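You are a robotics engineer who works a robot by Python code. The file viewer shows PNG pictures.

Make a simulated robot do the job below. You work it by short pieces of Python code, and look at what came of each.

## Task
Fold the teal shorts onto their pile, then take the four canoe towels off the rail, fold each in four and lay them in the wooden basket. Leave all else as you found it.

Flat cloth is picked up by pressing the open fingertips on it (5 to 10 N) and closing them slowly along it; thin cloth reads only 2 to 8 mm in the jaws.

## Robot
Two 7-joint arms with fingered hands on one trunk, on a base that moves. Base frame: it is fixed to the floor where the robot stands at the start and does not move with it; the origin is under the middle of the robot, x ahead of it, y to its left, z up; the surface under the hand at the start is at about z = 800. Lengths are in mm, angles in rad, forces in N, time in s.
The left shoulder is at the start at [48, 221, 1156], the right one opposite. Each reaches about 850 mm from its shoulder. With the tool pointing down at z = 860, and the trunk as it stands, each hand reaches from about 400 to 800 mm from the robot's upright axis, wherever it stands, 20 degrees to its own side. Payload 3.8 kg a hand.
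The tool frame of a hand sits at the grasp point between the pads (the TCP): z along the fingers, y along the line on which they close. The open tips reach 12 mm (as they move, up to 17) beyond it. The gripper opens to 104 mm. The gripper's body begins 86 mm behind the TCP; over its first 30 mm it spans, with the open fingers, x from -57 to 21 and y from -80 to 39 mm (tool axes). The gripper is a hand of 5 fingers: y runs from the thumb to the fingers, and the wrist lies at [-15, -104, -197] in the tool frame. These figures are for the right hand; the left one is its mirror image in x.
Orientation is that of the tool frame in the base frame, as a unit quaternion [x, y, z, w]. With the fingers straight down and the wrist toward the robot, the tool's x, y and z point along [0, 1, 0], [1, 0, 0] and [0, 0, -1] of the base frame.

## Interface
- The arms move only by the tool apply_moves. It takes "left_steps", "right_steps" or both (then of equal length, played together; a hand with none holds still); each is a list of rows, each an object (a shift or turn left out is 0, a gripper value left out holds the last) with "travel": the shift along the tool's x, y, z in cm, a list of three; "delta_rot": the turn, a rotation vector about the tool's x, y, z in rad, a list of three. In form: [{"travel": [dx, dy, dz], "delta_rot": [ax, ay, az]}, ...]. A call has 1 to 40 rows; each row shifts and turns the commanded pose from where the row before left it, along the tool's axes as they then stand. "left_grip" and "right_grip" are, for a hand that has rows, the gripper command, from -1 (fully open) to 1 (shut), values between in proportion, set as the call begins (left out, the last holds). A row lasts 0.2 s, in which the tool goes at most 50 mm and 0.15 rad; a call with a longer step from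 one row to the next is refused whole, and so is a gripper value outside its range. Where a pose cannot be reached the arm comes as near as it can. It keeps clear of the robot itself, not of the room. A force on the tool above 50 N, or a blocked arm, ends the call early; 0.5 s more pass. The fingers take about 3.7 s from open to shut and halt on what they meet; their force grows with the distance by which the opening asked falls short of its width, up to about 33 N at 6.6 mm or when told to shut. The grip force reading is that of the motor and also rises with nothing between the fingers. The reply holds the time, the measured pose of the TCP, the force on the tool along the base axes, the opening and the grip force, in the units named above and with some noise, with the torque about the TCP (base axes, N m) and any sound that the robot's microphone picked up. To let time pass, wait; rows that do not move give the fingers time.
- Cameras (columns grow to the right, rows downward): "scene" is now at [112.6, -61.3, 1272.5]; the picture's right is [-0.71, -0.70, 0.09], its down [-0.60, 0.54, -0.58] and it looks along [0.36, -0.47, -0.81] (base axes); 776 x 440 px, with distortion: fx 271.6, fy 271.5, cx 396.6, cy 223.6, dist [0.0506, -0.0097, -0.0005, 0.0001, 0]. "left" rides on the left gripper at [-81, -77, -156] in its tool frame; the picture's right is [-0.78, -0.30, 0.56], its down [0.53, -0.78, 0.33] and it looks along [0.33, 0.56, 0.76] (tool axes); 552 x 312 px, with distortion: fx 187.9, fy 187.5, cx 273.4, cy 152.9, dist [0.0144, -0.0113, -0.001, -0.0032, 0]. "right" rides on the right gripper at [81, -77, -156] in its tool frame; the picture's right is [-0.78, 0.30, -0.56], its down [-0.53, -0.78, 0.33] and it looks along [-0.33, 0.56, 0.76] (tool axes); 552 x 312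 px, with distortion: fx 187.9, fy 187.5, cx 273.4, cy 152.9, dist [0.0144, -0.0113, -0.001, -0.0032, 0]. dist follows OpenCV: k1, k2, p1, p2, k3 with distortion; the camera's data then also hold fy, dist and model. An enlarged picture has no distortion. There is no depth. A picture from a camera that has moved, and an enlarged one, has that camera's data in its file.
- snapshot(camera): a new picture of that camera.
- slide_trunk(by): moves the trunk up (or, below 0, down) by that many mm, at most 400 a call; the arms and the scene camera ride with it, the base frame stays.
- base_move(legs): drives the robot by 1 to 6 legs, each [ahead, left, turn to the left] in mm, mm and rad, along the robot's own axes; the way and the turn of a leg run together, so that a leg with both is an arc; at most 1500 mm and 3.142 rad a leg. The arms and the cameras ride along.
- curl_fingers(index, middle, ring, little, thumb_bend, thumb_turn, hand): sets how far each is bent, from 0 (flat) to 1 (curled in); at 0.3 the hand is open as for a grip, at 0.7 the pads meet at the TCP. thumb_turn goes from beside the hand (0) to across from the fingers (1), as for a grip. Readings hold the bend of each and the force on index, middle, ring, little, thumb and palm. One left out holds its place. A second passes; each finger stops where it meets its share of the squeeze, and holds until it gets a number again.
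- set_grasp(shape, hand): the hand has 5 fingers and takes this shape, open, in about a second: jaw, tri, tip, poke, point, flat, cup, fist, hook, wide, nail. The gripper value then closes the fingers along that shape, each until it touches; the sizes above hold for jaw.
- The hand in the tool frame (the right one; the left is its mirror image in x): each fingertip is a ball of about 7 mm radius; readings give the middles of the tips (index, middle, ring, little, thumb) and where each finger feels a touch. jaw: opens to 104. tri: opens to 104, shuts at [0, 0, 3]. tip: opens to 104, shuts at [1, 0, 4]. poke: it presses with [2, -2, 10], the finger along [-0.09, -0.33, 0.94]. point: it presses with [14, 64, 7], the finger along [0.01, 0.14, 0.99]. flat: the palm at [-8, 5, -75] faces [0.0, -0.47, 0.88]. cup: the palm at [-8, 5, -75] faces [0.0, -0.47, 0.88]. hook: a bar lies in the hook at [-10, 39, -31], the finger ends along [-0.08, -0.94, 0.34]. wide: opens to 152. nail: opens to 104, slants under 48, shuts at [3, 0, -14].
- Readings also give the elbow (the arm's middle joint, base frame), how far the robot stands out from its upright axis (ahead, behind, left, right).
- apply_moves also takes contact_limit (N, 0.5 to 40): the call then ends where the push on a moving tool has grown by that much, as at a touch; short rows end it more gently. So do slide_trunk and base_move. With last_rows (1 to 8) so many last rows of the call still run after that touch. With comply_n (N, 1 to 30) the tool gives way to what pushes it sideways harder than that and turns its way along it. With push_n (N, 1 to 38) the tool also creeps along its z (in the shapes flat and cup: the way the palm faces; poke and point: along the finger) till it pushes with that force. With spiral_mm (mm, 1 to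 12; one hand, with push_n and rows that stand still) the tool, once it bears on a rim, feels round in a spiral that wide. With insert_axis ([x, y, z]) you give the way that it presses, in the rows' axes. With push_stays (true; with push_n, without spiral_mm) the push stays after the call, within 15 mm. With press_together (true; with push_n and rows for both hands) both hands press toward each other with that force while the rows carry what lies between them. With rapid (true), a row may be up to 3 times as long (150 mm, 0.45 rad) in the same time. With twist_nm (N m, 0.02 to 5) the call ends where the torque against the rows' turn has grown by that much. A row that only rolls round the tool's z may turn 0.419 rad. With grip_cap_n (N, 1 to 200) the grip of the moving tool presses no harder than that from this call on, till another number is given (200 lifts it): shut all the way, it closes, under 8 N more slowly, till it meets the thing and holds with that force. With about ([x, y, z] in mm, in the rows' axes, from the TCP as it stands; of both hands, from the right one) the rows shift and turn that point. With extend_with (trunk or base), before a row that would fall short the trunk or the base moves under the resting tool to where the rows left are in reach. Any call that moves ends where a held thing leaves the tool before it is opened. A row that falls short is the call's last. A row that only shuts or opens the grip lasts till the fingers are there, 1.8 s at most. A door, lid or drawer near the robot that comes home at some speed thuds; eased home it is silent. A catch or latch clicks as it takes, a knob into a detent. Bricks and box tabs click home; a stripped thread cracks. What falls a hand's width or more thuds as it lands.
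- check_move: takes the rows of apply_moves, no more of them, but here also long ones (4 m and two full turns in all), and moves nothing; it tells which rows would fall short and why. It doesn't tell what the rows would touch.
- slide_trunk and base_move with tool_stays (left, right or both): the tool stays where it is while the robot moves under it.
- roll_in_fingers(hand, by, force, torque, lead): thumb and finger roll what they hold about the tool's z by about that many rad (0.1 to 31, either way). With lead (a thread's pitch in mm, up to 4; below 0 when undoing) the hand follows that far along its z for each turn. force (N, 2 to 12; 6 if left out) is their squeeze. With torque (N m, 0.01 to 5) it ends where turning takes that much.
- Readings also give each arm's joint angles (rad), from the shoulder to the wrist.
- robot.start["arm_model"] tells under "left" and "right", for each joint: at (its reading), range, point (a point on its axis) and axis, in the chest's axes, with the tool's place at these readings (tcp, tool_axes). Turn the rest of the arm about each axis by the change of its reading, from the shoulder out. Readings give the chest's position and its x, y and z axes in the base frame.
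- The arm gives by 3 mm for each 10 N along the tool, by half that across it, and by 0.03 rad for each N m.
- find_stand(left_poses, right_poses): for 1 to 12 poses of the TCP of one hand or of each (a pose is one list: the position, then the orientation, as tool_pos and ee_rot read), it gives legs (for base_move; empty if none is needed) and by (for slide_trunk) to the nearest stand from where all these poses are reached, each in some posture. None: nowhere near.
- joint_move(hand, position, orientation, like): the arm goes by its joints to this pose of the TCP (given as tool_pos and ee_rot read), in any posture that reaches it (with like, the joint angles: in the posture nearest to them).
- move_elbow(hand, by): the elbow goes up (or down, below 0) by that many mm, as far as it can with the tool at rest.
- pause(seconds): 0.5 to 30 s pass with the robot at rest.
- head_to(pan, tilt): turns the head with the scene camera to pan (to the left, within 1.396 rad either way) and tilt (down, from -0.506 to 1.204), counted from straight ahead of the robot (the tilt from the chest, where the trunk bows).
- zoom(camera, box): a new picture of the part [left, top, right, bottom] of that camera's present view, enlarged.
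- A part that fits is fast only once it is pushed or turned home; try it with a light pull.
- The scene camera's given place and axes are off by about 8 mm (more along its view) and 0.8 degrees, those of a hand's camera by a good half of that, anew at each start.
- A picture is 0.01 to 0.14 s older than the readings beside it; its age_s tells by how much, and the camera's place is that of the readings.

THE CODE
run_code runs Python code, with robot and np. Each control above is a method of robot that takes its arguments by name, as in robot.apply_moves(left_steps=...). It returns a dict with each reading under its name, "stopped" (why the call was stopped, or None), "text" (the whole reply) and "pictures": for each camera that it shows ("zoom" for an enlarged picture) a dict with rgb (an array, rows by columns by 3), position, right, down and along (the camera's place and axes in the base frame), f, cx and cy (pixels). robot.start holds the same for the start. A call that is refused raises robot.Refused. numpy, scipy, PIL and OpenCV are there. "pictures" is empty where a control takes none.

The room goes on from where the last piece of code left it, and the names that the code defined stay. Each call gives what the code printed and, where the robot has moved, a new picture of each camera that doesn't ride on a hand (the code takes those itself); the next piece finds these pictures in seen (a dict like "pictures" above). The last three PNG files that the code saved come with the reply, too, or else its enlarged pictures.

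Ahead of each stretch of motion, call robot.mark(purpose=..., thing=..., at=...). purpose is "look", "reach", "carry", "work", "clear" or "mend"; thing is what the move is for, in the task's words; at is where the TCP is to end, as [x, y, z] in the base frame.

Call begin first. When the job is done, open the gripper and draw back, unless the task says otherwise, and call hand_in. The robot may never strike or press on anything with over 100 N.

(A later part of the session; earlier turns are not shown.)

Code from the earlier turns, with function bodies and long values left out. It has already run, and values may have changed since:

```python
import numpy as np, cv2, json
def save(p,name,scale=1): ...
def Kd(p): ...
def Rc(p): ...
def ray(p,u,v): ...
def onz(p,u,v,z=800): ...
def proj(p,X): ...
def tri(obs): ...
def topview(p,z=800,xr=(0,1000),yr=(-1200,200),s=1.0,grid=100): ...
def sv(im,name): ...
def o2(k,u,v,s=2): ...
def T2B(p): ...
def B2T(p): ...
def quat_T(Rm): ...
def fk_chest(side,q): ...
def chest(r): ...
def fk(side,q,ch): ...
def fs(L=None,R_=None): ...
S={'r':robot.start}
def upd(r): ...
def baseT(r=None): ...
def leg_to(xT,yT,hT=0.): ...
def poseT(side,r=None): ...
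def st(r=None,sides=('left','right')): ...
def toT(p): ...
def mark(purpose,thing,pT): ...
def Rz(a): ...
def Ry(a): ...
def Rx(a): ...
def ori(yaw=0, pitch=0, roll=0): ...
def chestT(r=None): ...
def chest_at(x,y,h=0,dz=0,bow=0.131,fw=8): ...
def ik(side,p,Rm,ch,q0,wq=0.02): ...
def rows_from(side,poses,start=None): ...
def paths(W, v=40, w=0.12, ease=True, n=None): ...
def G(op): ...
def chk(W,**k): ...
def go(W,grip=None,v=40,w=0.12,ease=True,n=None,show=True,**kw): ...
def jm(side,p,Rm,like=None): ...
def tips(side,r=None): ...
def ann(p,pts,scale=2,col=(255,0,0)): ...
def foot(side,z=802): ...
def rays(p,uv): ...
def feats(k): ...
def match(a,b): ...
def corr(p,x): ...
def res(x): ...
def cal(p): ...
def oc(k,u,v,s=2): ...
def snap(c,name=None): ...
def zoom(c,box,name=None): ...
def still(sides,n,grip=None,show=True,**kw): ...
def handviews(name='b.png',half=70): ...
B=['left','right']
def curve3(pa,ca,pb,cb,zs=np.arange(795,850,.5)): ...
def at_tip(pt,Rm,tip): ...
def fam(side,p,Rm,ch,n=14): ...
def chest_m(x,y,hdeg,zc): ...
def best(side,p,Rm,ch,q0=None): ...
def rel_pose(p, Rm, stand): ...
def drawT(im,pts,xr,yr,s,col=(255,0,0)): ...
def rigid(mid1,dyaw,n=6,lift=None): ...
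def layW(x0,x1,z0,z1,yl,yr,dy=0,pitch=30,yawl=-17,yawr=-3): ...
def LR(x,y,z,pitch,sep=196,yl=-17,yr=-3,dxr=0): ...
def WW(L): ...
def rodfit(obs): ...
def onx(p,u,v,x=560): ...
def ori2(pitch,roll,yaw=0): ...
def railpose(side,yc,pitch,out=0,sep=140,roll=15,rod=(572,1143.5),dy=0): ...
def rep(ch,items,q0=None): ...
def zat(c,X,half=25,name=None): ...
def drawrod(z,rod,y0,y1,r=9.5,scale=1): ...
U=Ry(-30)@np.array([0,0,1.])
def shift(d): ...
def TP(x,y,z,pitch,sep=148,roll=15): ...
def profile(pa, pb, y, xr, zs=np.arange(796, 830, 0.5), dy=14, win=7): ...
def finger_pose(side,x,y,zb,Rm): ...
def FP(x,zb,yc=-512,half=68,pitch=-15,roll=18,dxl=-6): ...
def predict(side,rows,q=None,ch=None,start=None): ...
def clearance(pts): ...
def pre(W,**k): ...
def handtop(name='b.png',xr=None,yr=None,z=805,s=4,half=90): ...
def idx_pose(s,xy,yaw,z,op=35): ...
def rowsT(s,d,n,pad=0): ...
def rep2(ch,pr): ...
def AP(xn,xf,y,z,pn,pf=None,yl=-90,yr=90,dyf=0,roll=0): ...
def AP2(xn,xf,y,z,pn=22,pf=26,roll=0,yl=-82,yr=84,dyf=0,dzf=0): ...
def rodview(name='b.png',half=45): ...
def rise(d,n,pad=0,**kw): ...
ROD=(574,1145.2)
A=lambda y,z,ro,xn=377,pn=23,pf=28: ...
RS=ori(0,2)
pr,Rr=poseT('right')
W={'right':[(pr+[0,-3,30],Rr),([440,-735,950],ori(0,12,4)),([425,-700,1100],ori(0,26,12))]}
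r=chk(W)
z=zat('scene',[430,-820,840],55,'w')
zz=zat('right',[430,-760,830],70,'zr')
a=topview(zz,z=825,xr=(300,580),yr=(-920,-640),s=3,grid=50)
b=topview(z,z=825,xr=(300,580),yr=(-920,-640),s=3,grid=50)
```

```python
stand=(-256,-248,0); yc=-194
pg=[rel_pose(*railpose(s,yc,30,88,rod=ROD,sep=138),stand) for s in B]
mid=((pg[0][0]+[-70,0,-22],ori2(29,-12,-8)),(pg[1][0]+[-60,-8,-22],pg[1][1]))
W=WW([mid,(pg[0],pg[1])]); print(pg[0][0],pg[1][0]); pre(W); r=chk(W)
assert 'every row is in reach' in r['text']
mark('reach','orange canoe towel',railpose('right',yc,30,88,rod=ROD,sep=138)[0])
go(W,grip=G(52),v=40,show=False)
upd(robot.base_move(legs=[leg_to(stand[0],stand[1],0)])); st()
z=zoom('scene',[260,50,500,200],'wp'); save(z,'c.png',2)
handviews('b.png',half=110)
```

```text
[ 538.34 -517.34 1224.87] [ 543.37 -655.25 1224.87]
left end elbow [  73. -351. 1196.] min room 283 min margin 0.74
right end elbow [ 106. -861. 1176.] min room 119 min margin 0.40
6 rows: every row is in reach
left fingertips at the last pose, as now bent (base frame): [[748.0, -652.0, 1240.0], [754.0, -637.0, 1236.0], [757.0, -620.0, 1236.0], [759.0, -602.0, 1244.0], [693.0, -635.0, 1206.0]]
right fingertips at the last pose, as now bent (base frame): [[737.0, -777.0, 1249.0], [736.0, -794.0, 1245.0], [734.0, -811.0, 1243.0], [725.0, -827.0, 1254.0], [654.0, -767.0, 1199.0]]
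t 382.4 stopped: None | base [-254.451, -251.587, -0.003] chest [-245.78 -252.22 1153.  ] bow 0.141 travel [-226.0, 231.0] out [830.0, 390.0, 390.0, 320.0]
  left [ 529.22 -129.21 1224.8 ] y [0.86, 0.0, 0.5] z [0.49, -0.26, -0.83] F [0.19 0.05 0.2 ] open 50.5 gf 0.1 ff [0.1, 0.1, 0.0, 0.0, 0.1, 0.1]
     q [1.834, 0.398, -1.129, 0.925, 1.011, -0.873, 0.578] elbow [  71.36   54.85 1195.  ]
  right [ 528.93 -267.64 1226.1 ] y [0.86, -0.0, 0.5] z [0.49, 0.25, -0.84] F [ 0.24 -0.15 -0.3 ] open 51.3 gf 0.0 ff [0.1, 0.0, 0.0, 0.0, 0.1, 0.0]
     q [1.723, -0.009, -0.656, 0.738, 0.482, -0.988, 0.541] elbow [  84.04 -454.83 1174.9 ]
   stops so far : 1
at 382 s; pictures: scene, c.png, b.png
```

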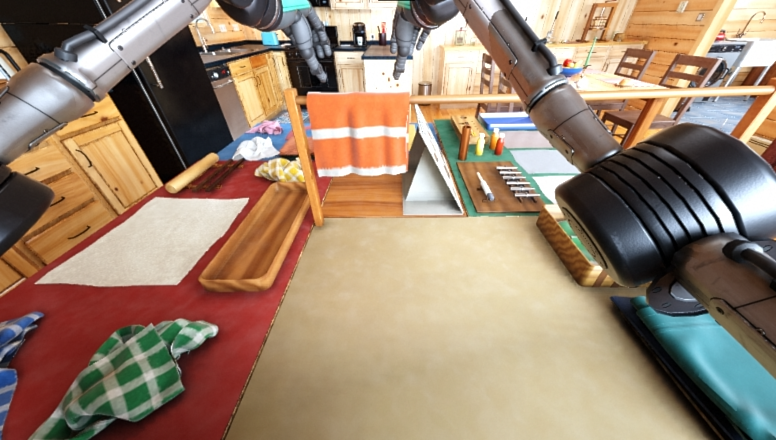

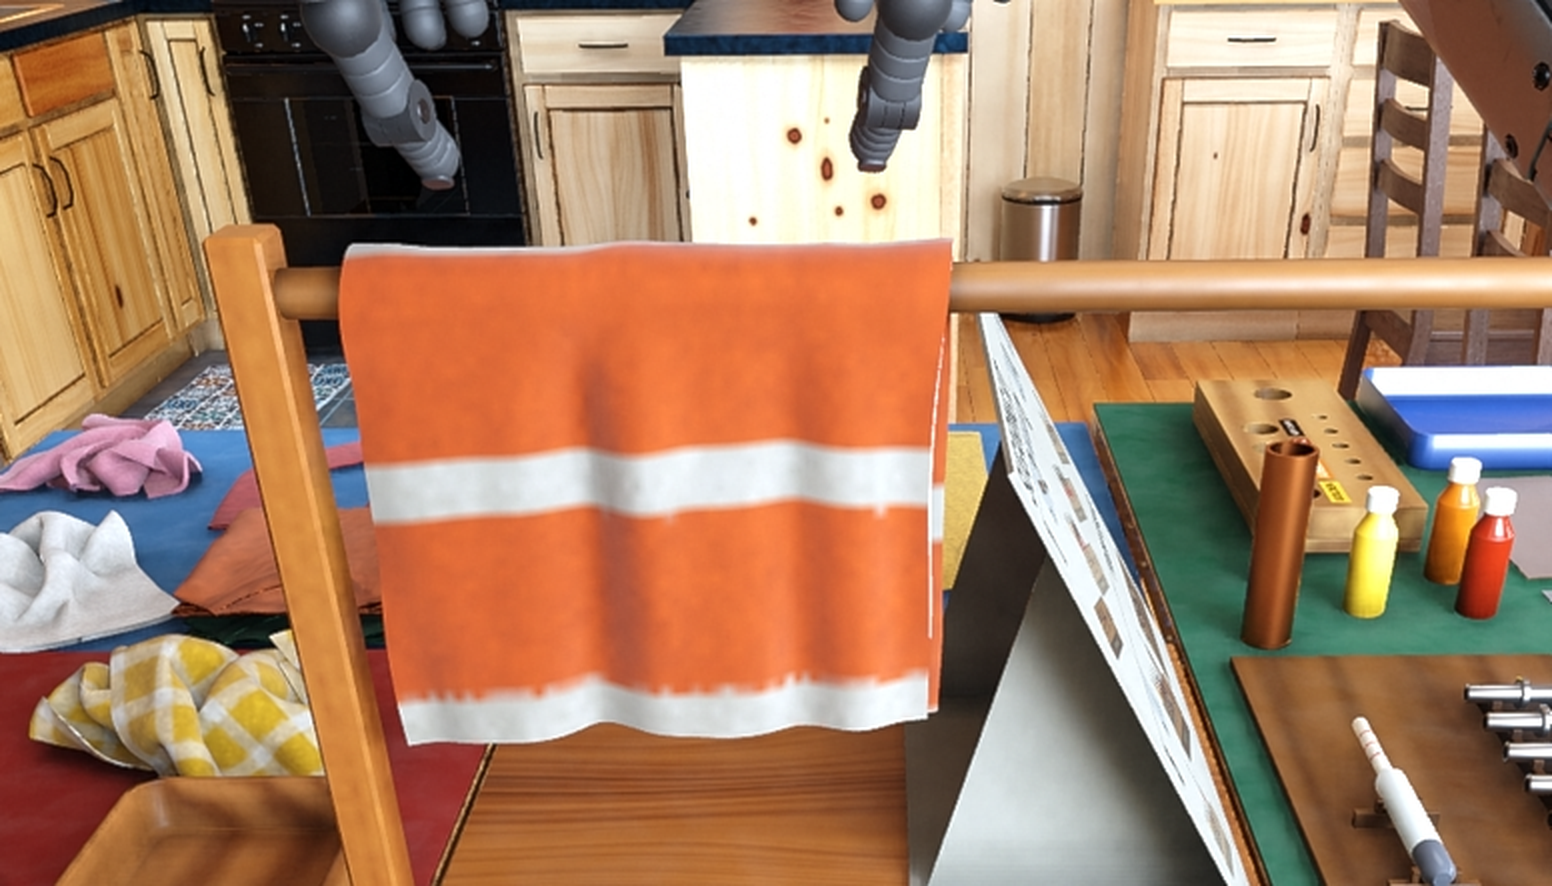

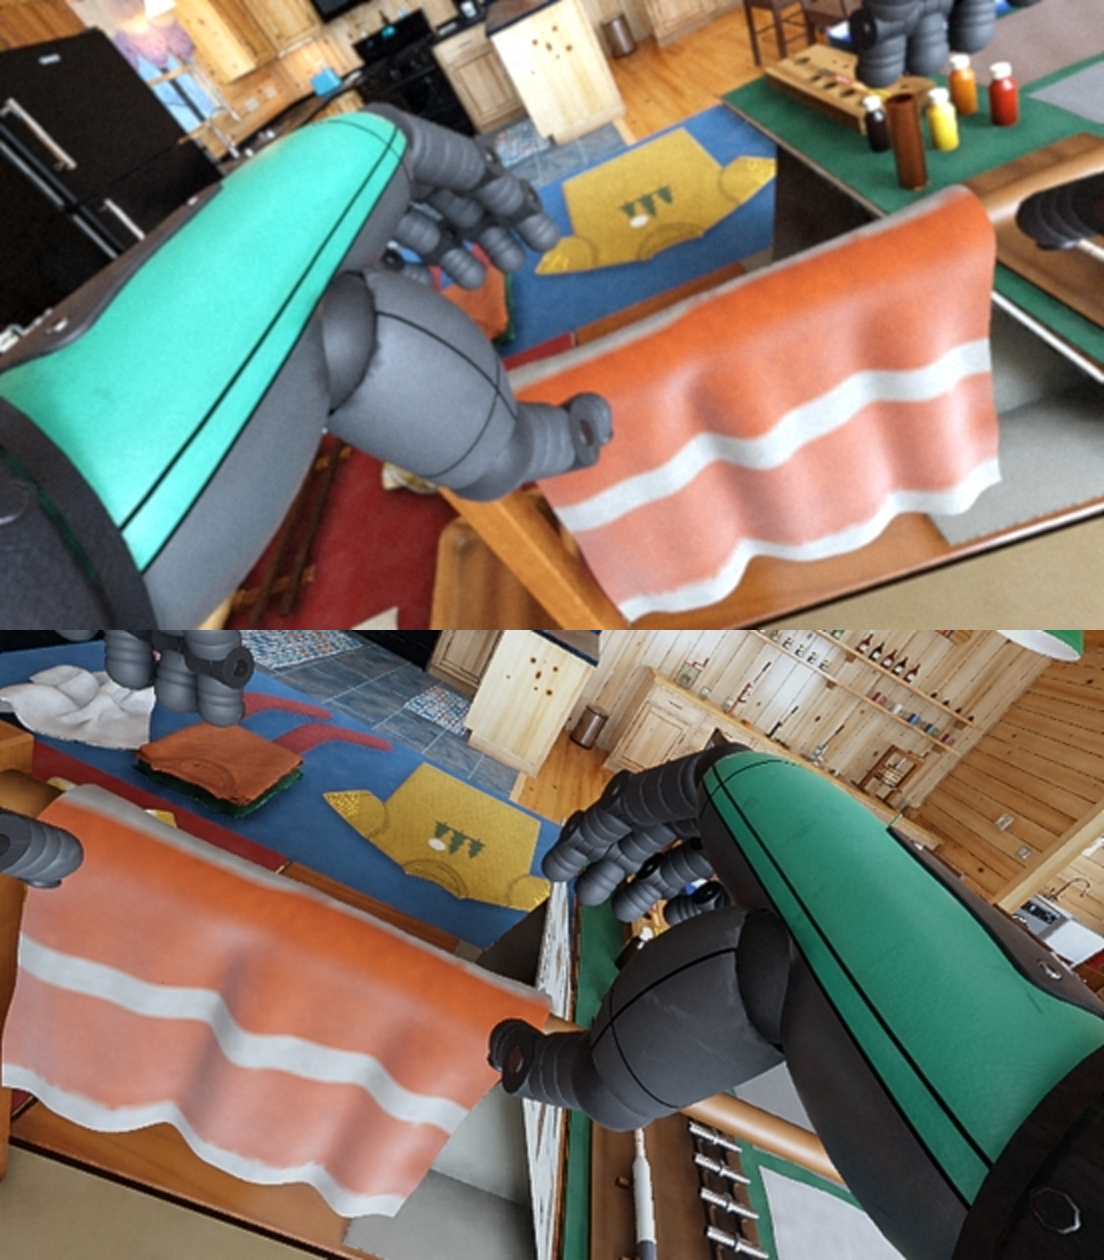

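```python
print('ends',onx(*oc('wp',352,245),572),onx(*oc('wp',951,239),572))
print('rod top/bot',onx(*oc('wp',1050,262),573),onx(*oc('wp',1050,312),573),onx(*oc('wp',315,267),573),onx(*oc('wp',315,317),573))
print('corner tri',tri([oc('wp',352,245),oc('hright',80,784-630)]), tri([oc('wp',951,239),oc('hleft',962,185),oc('hright',551,995-630)]))
print('post',onx(*oc('wp',280,226),585),onx(*oc('wp',258,238),561),onx(*oc('wp',204,238),561))
print('card',tri([oc('wp',985,314),oc('hright',557,885-630)]))
```

```text
ends [ 572.    -76.5  1162.95] [ 572.   -298.87 1163.1 ]
rod top/bot [ 573.   -336.34 1154.64] [ 573.   -337.38 1136.94] [ 573.    -60.95 1155.31] [ 573.    -57.26 1137.7 ]
corner tri (array([ 579.33,  -73.25, 1162.36]), [1.4717888561009533, 1.4717888561009584]) (array([ 580.35, -299.1 , 1162.56]), [1.1072543543735056, 2.814452724804802, 2.602882179767698])
post [ 585.    -47.22 1167.19] [ 561.    -45.98 1167.74] [ 561.    -26.44 1167.91]
card (array([ 838.58, -331.  , 1072.94]), [2.2281890027499553, 2.2281890027498203])
at 382 s; pictures: none, as the robot has not moved
```

```python
ROD=(579.5,1143.8); yc=-187
W={s:[railpose(s,yc,30,35,rod=ROD,sep=138),railpose(s,yc,30,-2,rod=ROD,sep=138)] for s in B}
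pre(W); r=chk(W)
assert 'every row is in reach' in r['text']
mark('reach','orange canoe towel',W['right'][-1][0])
go(W,v=20)
print(tips('left').round(0),tips('right').round(0))
rodview('a.png',60)
still(B,10,grip=1.0,grip_cap_n=4)
print(tips('left').round(0),tips('right').round(0))
handviews('b.png',half=60)
z=zoom('scene',[285,60,425,140],'wp'); save(z,'c.png',2)
```

```text
left end elbow [  83.   17. 1172.] min room 303 min margin 0.57
right end elbow [ -98. -375. 1402.] min room 307 min margin 0.00
4 rows: right hand would fall short: row 3, 4 (row 3: the arm is stretched; short by 4.0 mm and 0.0 rad; the last pose is in reach with the trunk moved by -100.0 mm; with extend_with the robot looks for a place from which the rows are in reach)
left fingertips at the last pose, as now bent (base frame): [[878.0, -275.0, 1160.0], [884.0, -260.0, 1157.0], [889.0, -243.0, 1156.0], [890.0, -225.0, 1164.0], [824.0, -256.0, 1127.0]]
right fingertips at the last pose, as now bent (base frame): [[850.0, -396.0, 1161.0], [848.0, -413.0, 1157.0], [846.0, -429.0, 1156.0], [839.0, -445.0, 1164.0], [792.0, -389.0, 1127.0]]
Traceback (most recent call last):
  File "code126", line 4, in <module>
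    assert 'every row is in reach' in r['text']
           ^^^^^^^^^^^^^^^^^^^^^^^^^^^^^^^^^^^^
AssertionError
at 382 s; pictures: scene
```

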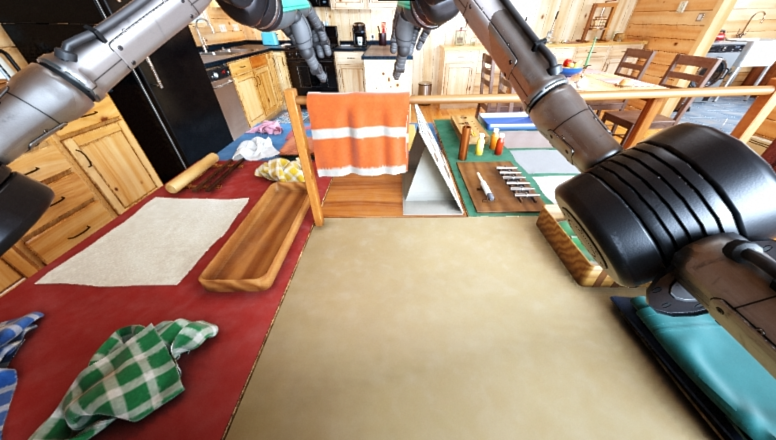

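```python
for pr_,ro in ((34,15),(35,17),(37,17)):
    W={'left':[railpose('left',yc,32,35,rod=ROD,sep=138),railpose('left',yc,32,-2,rod=ROD,sep=138)],'right':[railpose('right',yc,pr_,35,rod=ROD,sep=138,roll=ro),railpose('right',yc,pr_,-2,rod=ROD,sep=138,roll=ro)]}
    print(pr_,ro); pre(W); o=paths(W); print(robot.check_move(left_steps=o['left'],right_steps=o['right'])['text'][:120]); print(predict('right',o['right'])[-1][0].round(2))
```

```text
34 15
left end elbow [  82.   27. 1166.] min room 297 min margin 0.64
right end elbow [  79. -416. 1174.] min room 288 min margin 0.26
every row is in reach
left fingertips at the last pose, as now bent (base frame): [[877.0, -275.0, 1161.0], [884.0, -260
[ 1.72 -0.14 -0.67  0.34  0.48 -0.6   0.46]
35 17
left end elbow [  82.   27. 1166.] min room 297 min margin 0.64
right end elbow [  82. -426. 1161.] min room 280 min margin 0.30
every row is in reach
left fingertips at the last pose, as now bent (base frame): [[877.0, -275.0, 1161.0], [884.0, -259
[ 1.68 -0.1  -0.67  0.43  0.49 -0.6   0.47]
37 17
left end elbow [  82.   27. 1166.] min room 297 min margin 0.64
right end elbow [  83. -435. 1147.] min room 269 min margin 0.33
every row is in reach
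left fingertips at the last pose, as now bent (base frame): [[877.0, -275.0, 1161.0], [884.0, -259
[ 1.63 -0.07 -0.69  0.52  0.44 -0.59  0.52]
at 382 s; pictures: scene
```

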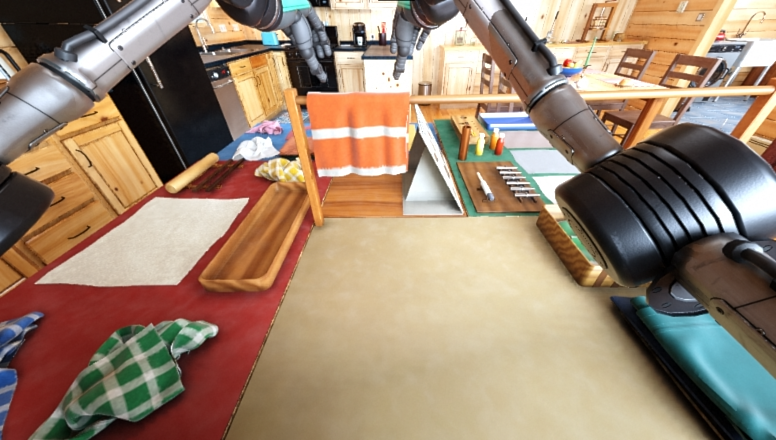

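```python
W={'left':[railpose('left',yc,34,35,rod=ROD,sep=138),railpose('left',yc,35,-2.5,rod=ROD,sep=138)],
   'right':[railpose('right',yc,34,35,rod=ROD,sep=138,roll=17,dy=2),railpose('right',yc,35,-0.5,rod=ROD,sep=138,roll=17,dy=2)]}
pre(W); r=chk(W)
assert 'every row is in reach' in r['text']
mark('reach','orange canoe towel',W['right'][-1][0])
go(W,v=20)
print(tips('left').round(0),tips('right').round(0))
still(B,10,grip=1.0,grip_cap_n=4)
print(tips('left').round(0),tips('right').round(0))
handviews('b.png',half=60)
z=zoom('scene',[285,60,425,140],'wp'); save(z,'c.png',2)
```

```text
left end elbow [  80.   39. 1157.] min room 288 min margin 0.72
right end elbow [  81. -423. 1166.] min room 288 min margin 0.29
4 rows: every row is in reach
left fingertips at the last pose, as now bent (base frame): [[876.0, -275.0, 1162.0], [883.0, -259.0, 1159.0], [888.0, -242.0, 1159.0], [889.0, -225.0, 1166.0], [825.0, -256.0, 1124.0]]
right fingertips at the last pose, as now bent (base frame): [[849.0, -396.0, 1166.0], [848.0, -412.0, 1161.0], [846.0, -429.0, 1161.0], [838.0, -445.0, 1168.0], [795.0, -389.0, 1126.0]]
t 384.8 stopped: None | base [-254.428, -251.684, -0.003] chest [-245.71 -252.93 1153.5 ] bow 0.140 travel [-226.0, 231.0] out [880.0, 390.0, 370.0, 320.0]
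  left [ 579.   -118.14 1145.7 ] y [0.82, 0.0, 0.57] z [0.55, -0.26, -0.79] F [-0.12  0.07  0.2 ] open 50.5 gf 0.2 ff [0.1, 0.0, 0.0, 0.0, 0.0, 0.0]
     q [1.702, 0.333, -1.138, 0.75, 0.965, -0.595, 0.503] elbow [  79.96   36.12 1158.1 ]
  right [ 578.96 -256.72 1147.8 ] y [0.82, 0.0, 0.57] z [0.55, 0.29, -0.79] F [ 0.14 -0.58 -0.7 ] open 51.3 gf 0.0 ff [0.1, 0.0, 0.0, 0.0, 0.0, 0.0]
     q [1.728, -0.086, -0.871, 0.391, 0.663, -0.567, 0.504] elbow [  81.19 -428.69 1172.1 ]
   left joints allow a turn about the tool's z of : [0.0, -0.873]
   right joints allow a turn about the tool's z of : [0.175, 0.0]
   stops so far : 1
[[ 606. -125. 1163.]
 [ 611. -109. 1159.]
 [ 610.  -91. 1159.]
 [ 607.  -74. 1166.]
 [ 553. -119. 1123.]] [[ 608. -250. 1165.]
 [ 610. -265. 1161.]
 [ 612. -282. 1160.]
 [ 608. -300. 1166.]
 [ 552. -255. 1126.]]
t 388.8 stopped: None | base [-254.428, -251.684, -0.003] chest [-244.96 -253.06 1153.5 ] bow 0.141 travel [-226.0, 231.0] out [870.0, 390.0, 370.0, 320.0]
  left [ 579.56 -118.32 1147.6 ] y [0.82, -0.0, 0.58] z [0.56, -0.26, -0.79] F [4.47 0.23 4.5 ] open 12.2 gf 4.0 ff [0.0, 0.0, 0.1, 0.0, 0.1, 0.0]
     q [1.702, 0.333, -1.136, 0.75, 0.974, -0.59, 0.489] elbow [  79.61   37.17 1158.1 ]
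  right [ 580.01 -256.78 1150.  ] y [0.82, 0.01, 0.57] z [0.55, 0.29, -0.78] F [ 5.47 -0.56  3.7 ] open 10.3 gf 4.0 ff [0.0, 0.0, 0.1, 0.0, 0.0, 0.0]
     q [1.735, -0.091, -0.862, 0.375, 0.681, -0.56, 0.476] elbow [  80.85 -426.82 1173.8 ]
   left_mean force : [3.2, -0.42, 3.17]
   right_mean force : [2.66, -1.29, 1.99]
   left joints allow a turn about the tool's z of : [0.0, -0.873]
   right joints allow a turn about the tool's z of : [0.175, 0.0]
   stops so far : 1
[[ 595. -125. 1155.]
 [ 596. -110. 1149.]
 [ 596.  -92. 1150.]
 [ 594.  -74. 1157.]
 [ 565. -119. 1133.]] [[ 591. -250. 1154.]
 [ 595. -266. 1150.]
 [ 594. -283. 1148.]
 [ 589. -301. 1154.]
 [ 561. -256. 1133.]]
at 389 s; pictures: scene, b.png, c.png
```

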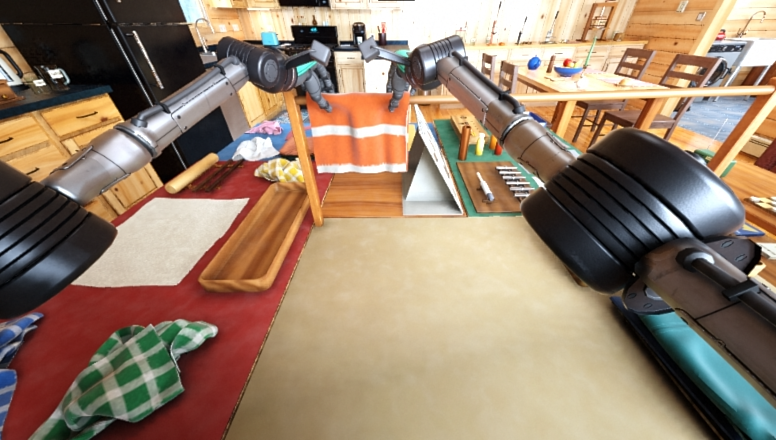

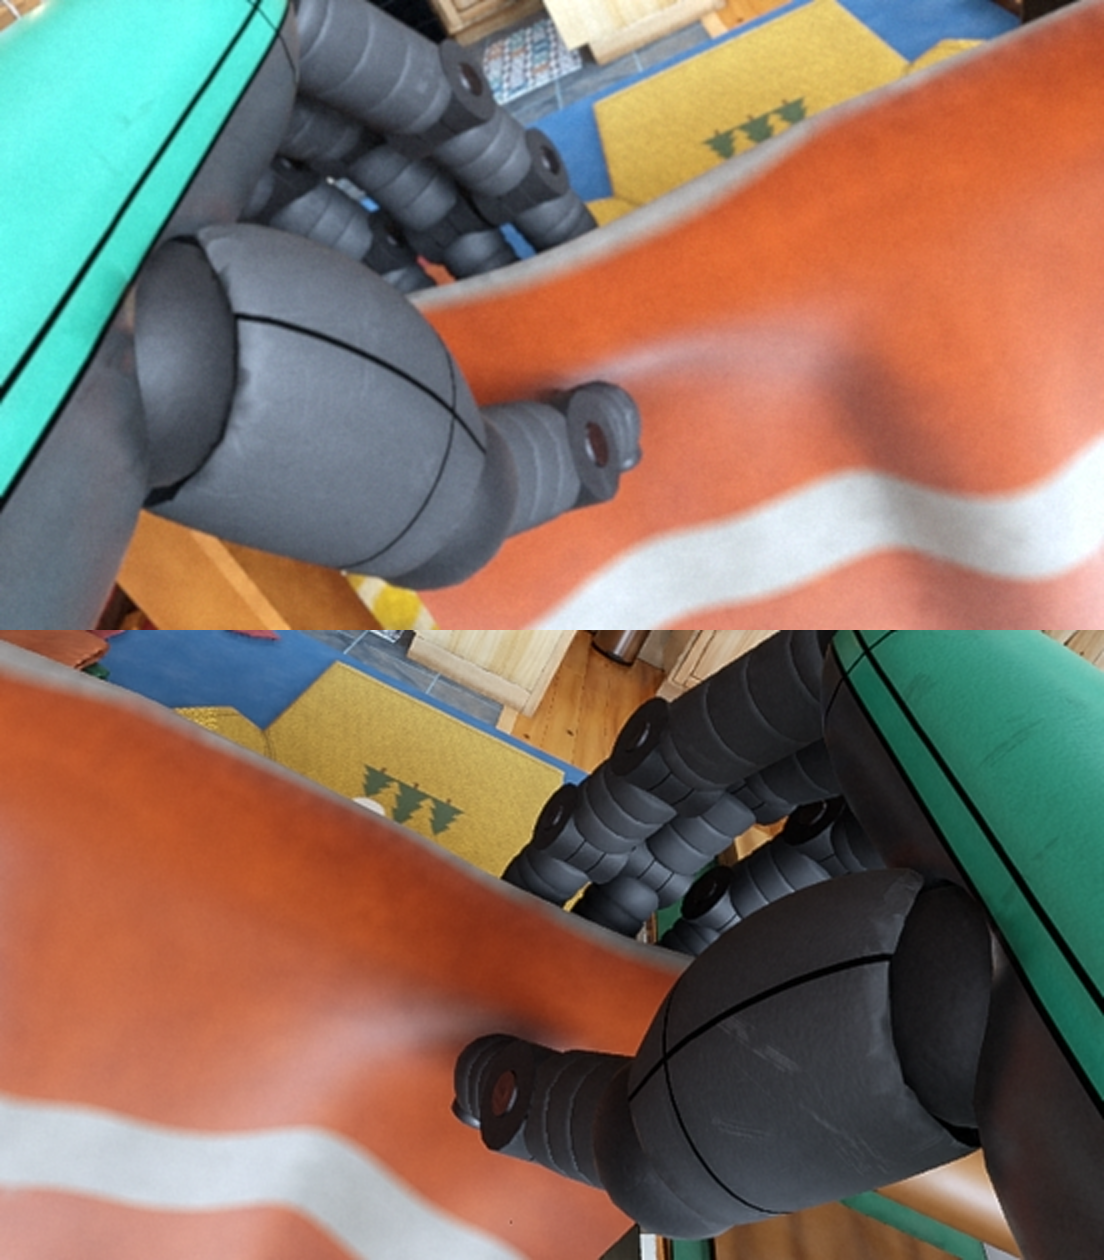

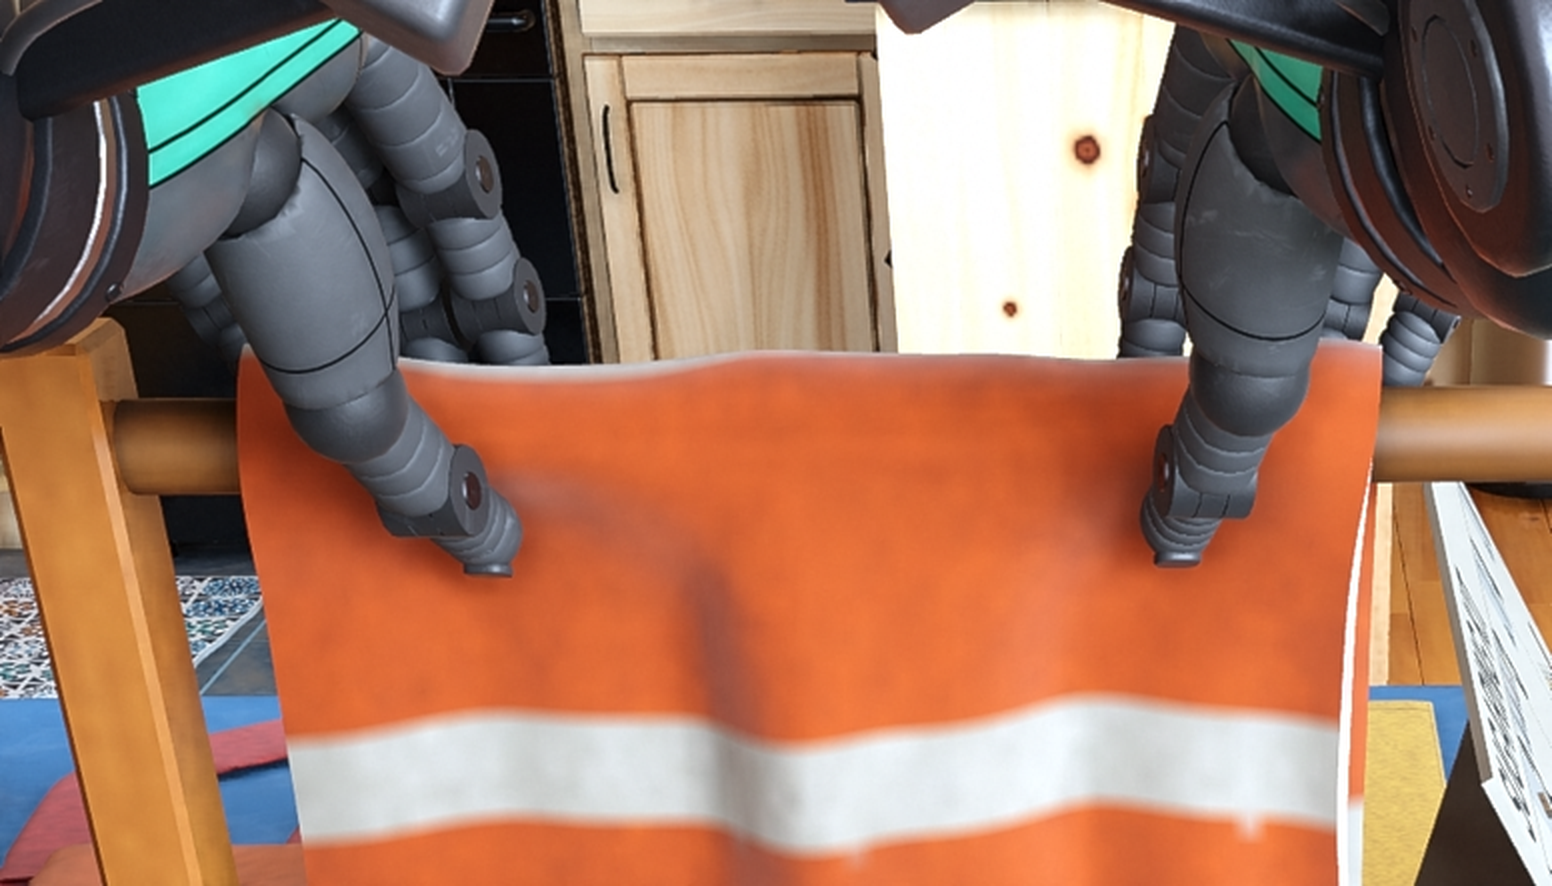

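```python
mark('work','orange canoe towel: pinch the crest',poseT('right')[0]+U*24)
rise(20,13,1)
print(tips('left').round(0),tips('right').round(0))
handviews('b.png',half=60)
z=zoom('scene',[285,60,425,140],'wp'); save(z,'c.png',2)
```

```text
t 392.1 stopped: None | base [-254.428, -251.684, -0.003] chest [-245.47 -253.08 1152.8 ] bow 0.141 travel [-226.0, 231.0] out [860.0, 390.0, 380.0, 320.0]
  left [ 567.99 -118.47 1163.5 ] y [0.82, 0.0, 0.58] z [0.56, -0.26, -0.79] F [ 2.2 -0.2  2.8] open 9.5 gf 4.2 ff [0.1, 0.0, 0.0, 0.0, 0.1, 0.1]
     q [1.714, 0.375, -1.131, 0.838, 0.941, -0.646, 0.546] elbow [  76.77   48.83 1161.1 ]
  right [ 568.69 -257.59 1165.8 ] y [0.82, 0.0, 0.57] z [0.55, 0.29, -0.79] F [1.09 0.15 1.3 ] open 1.5 gf 4.1 ff [0.0, 0.0, 0.0, 0.0, 0.0, 0.1]
     q [1.751, 0.012, -1.054, 0.557, 0.749, -0.628, 0.642] elbow [  83.9  -453.83 1173.3 ]
   left joints allow a turn about the tool's z of : [0.175, -0.873]
   right joints allow a turn about the tool's z of : [0.349, -0.175]
   stops so far : 1
[[ 578. -126. 1168.]
 [ 584. -109. 1164.]
 [ 583.  -92. 1165.]
 [ 579.  -73. 1172.]
 [ 560. -120. 1156.]] [[ 575. -250. 1167.]
 [ 578. -267. 1163.]
 [ 580. -283. 1164.]
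 [ 575. -301. 1168.]
 [ 558. -257. 1155.]]
at 393 s; pictures: scene, b.png, c.png
```

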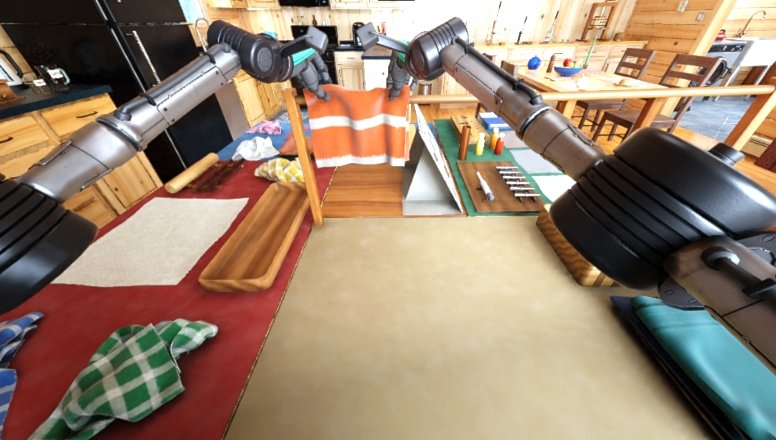

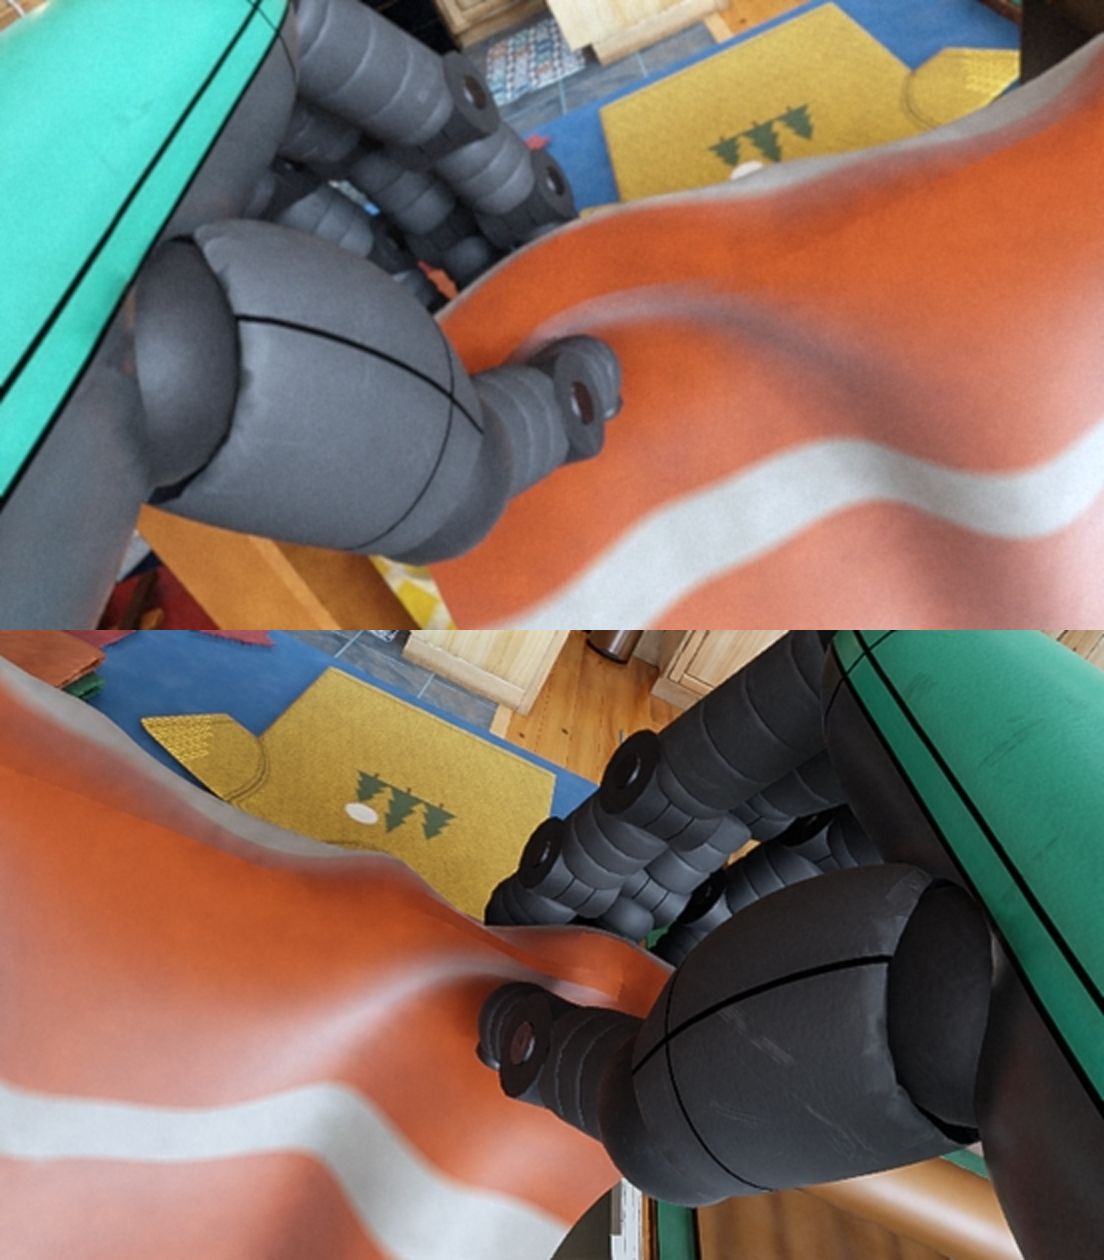

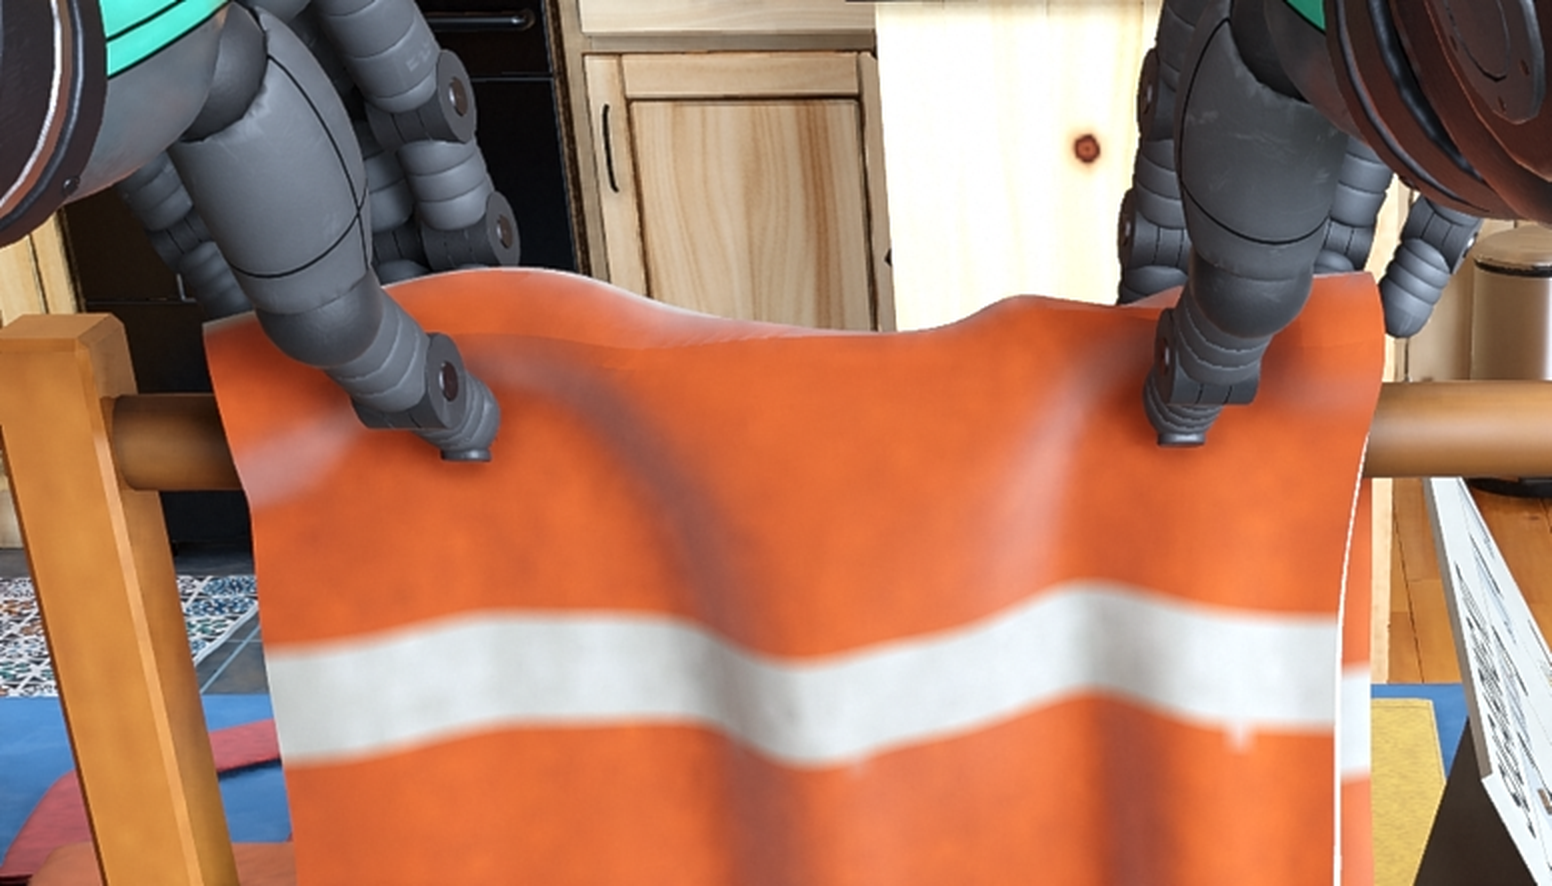

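```python
rise(5,4,0,grip_cap_n=22)
assert all(np.linalg.norm(S['r'][s+'_wrist_force'])<5 for s in B)
yc0=-188; yc=-275
L=[TP(540,yc0,1217,35,sep=145),TP(508,yc0-3,1285,36),TP(402,yc0-15,1290,32),TP(285,yc+22,1180,14),TP(185,yc,1020,-6)]
W=WW(L); pre(W); r=chk(W)
assert 'every row is in reach' in r['text']
mark('carry','orange canoe towel: off the rail to the table',L[-1][1][0])
go(W,v=36)
z=zoom('scene',[270,220,550,440],'w'); save(z,'a.png',2)
handviews('b.png',half=140)
```

```text
t 395.8 stopped: None | base [-254.428, -251.684, -0.003] chest [-246.2  -253.04 1152.8 ] bow 0.140 travel [-226.0, 231.0] out [850.0, 390.0, 380.0, 320.0]
  left [ 564.98 -118.76 1167.7 ] y [0.82, 0.0, 0.57] z [0.55, -0.26, -0.79] F [-0.71 -0.47  2.3 ] open 5.3 gf 21.6 ff [0.1, 0.0, 0.0, 0.1, 0.0, 0.0]
     q [1.716, 0.382, -1.127, 0.852, 0.935, -0.658, 0.553] elbow [  76.67   49.73 1162.1 ]
  right [ 565.45 -258.24 1170.8 ] y [0.82, 0.0, 0.57] z [0.55, 0.29, -0.79] F [ 0.23 -0.97  1.  ] open 0.0 gf 22.6 ff [0.0, 0.0, 0.0, 0.1, 0.0, 0.0]
     q [1.749, 0.026, -1.054, 0.588, 0.738, -0.648, 0.658] elbow [  83.82 -457.86 1173.1 ]
   left joints allow a turn about the tool's z of : [0.175, -0.873]
   right joints allow a turn about the tool's z of : [0.349, -0.175]
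   stops so far : 1
left end elbow [   8.  168. 1125.] min room 256 min margin 0.29
right end elbow [ -21. -693. 1090.] min room 158 min margin 0.26
16 rows: every row is in reach
left fingertips at the last pose, as now bent (base frame): [[459.0, -258.0, 1015.0], [461.0, -244.0, 1011.0], [462.0, -226.0, 1013.0], [469.0, -210.0, 1018.0], [443.0, -249.0, 1017.0]]
right fingertips at the last pose, as now bent (base frame): [[422.0, -389.0, 1014.0], [418.0, -403.0, 1010.0], [412.0, -422.0, 1012.0], [411.0, -439.0, 1019.0], [405.0, -393.0, 1016.0]]
t 400.1 stopped: None | base [-254.428, -251.684, -0.003] chest [-245.81 -252.95 1153.2 ] bow 0.140 travel [-226.0, 231.0] out [500.0, 390.0, 490.0, 510.0]
  left [ 185.73 -199.24 1018.4 ] y [0.99, -0.0, -0.1] z [-0.1, -0.26, -0.96] F [ 0.14 -0.17  0.  ] open 2.7 gf 22.4 ff [0.0, 0.0, 0.0, 0.0, 0.0, 0.0]
     q [1.569, 0.857, -1.206, 2.224, 1.164, -1.491, 1.419] elbow [   7.47  169.08 1128.2 ]
  right [ 185.52 -348.02 1017.2 ] y [1.0, 0.0, -0.1] z [-0.1, 0.26, -0.96] F [ 0.26 -0.25 -0.5 ] open 0.0 gf 21.5 ff [0.1, 0.0, 0.1, 0.1, 0.0, 0.1]
     q [1.311, 0.922, -0.93, 2.258, 1.133, -1.552, 1.271] elbow [ -22.27 -693.43 1088.  ]
   left joints allow a turn about the tool's z of : [4.014, -2.443]
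   right joints allow a turn about the tool's z of : [2.443, -3.84]
   stops so far : 1
at 401 s; pictures: scene, a.png, b.png
```

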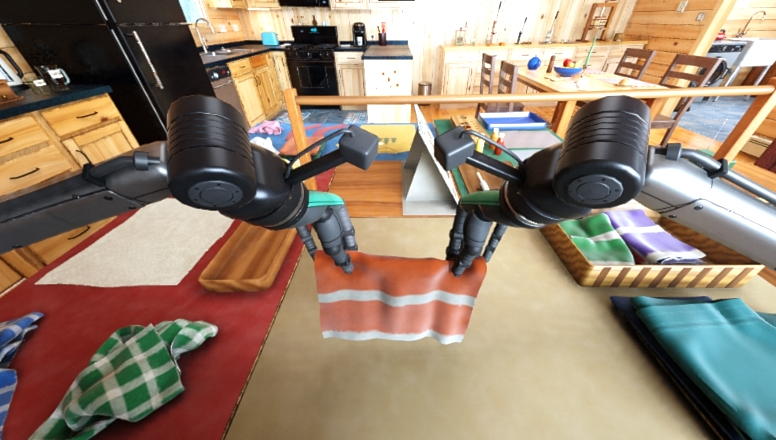

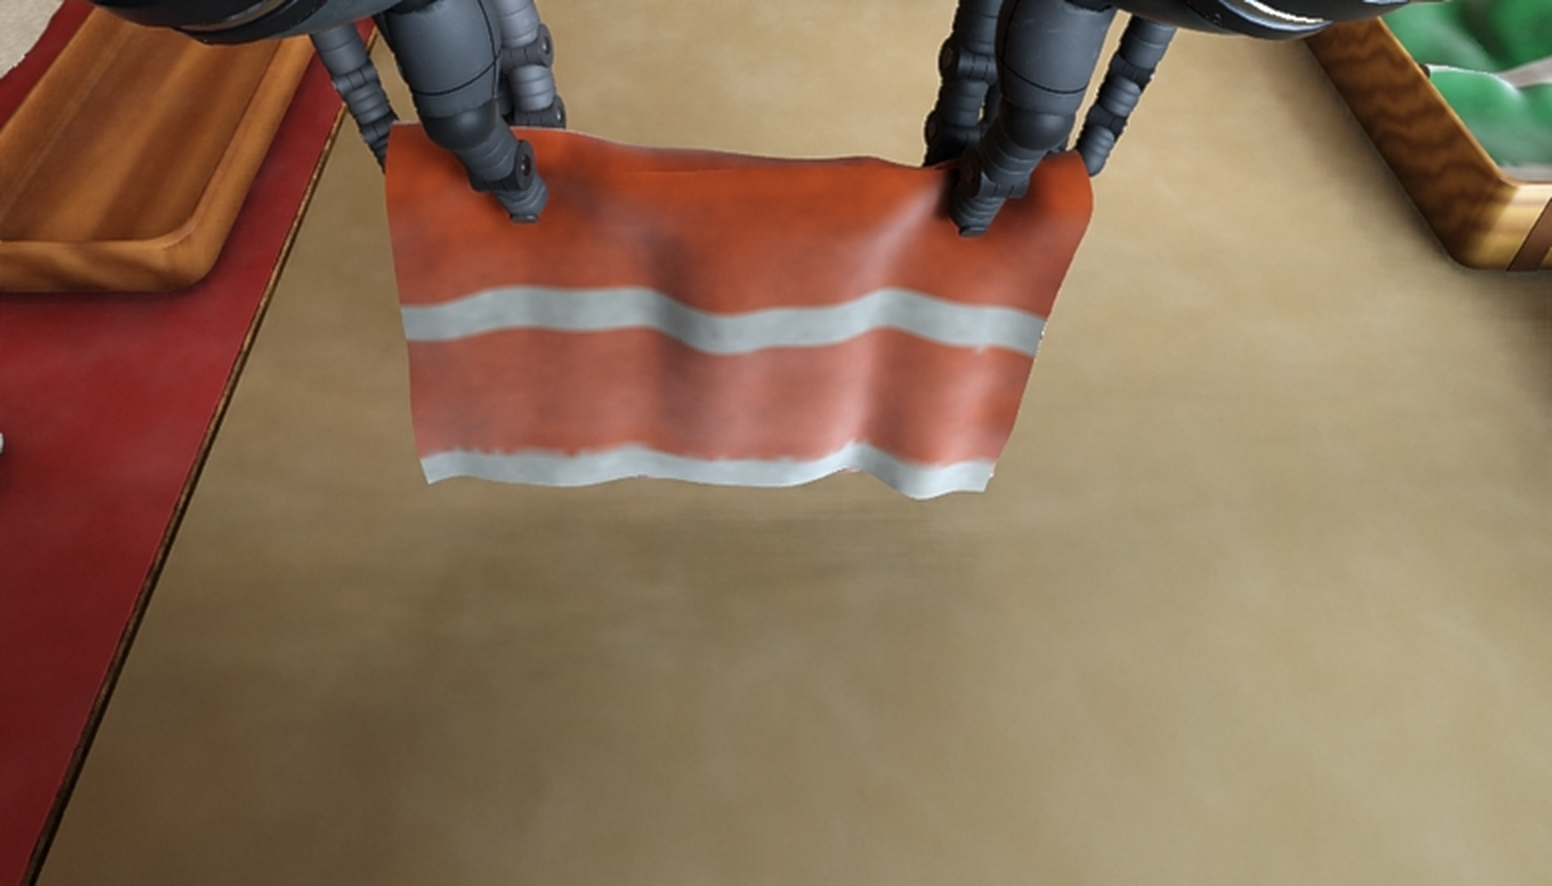

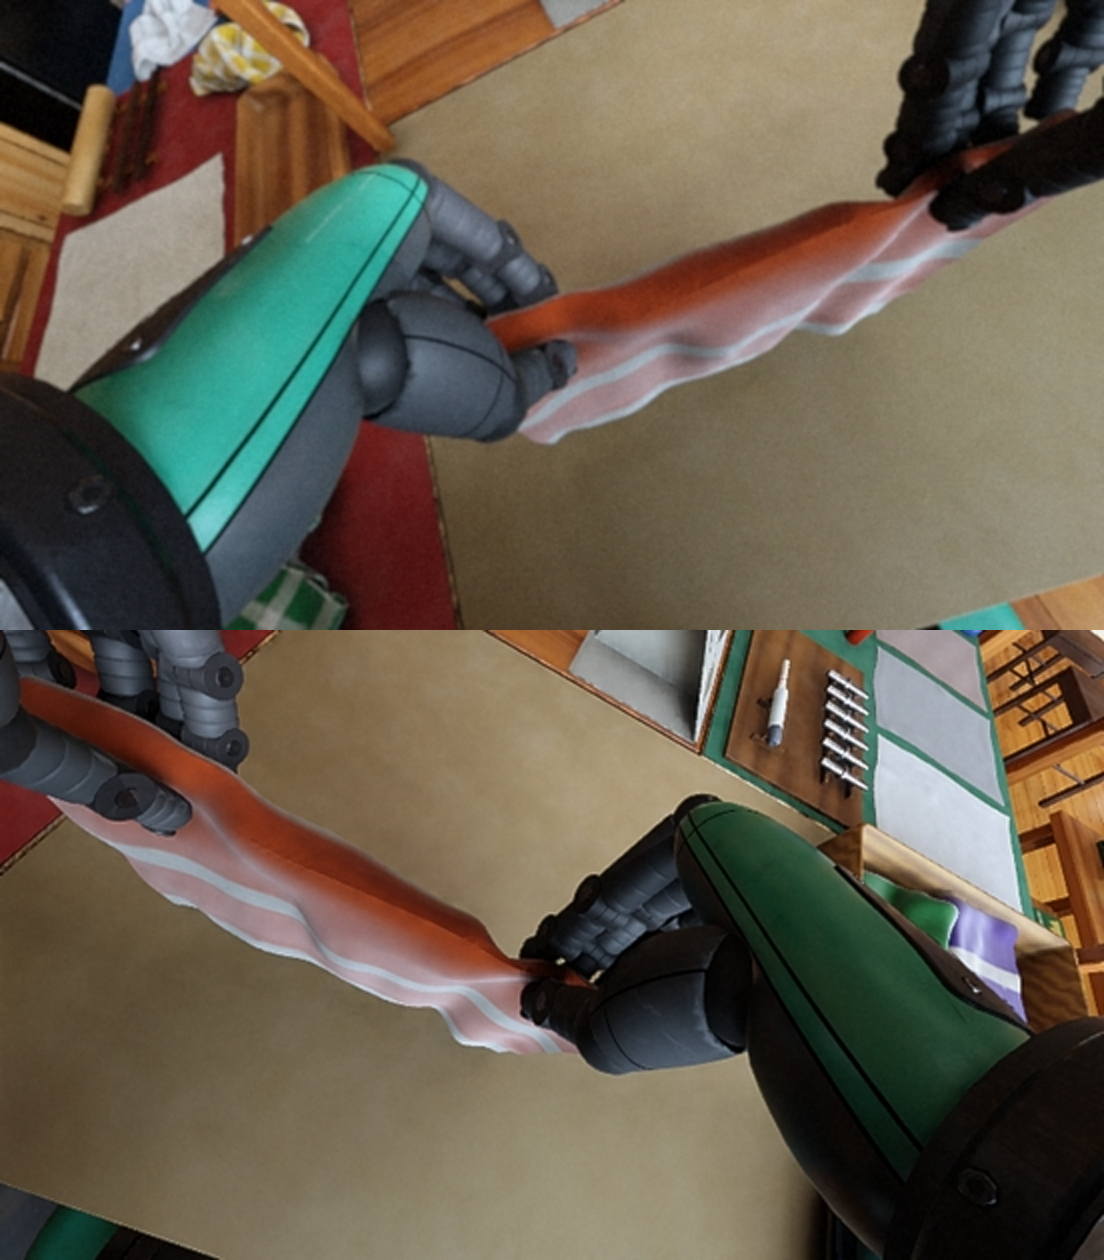

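```python
print(poseT('left')[0],poseT('right')[0],baseT(),yc)
```

```text
[ 185.73 -199.24 1018.4 ] [ 185.52 -348.02 1017.2 ] [-254.43 -251.68   -0.  ] -275
at 401 s; pictures: none, as the robot has not moved
```

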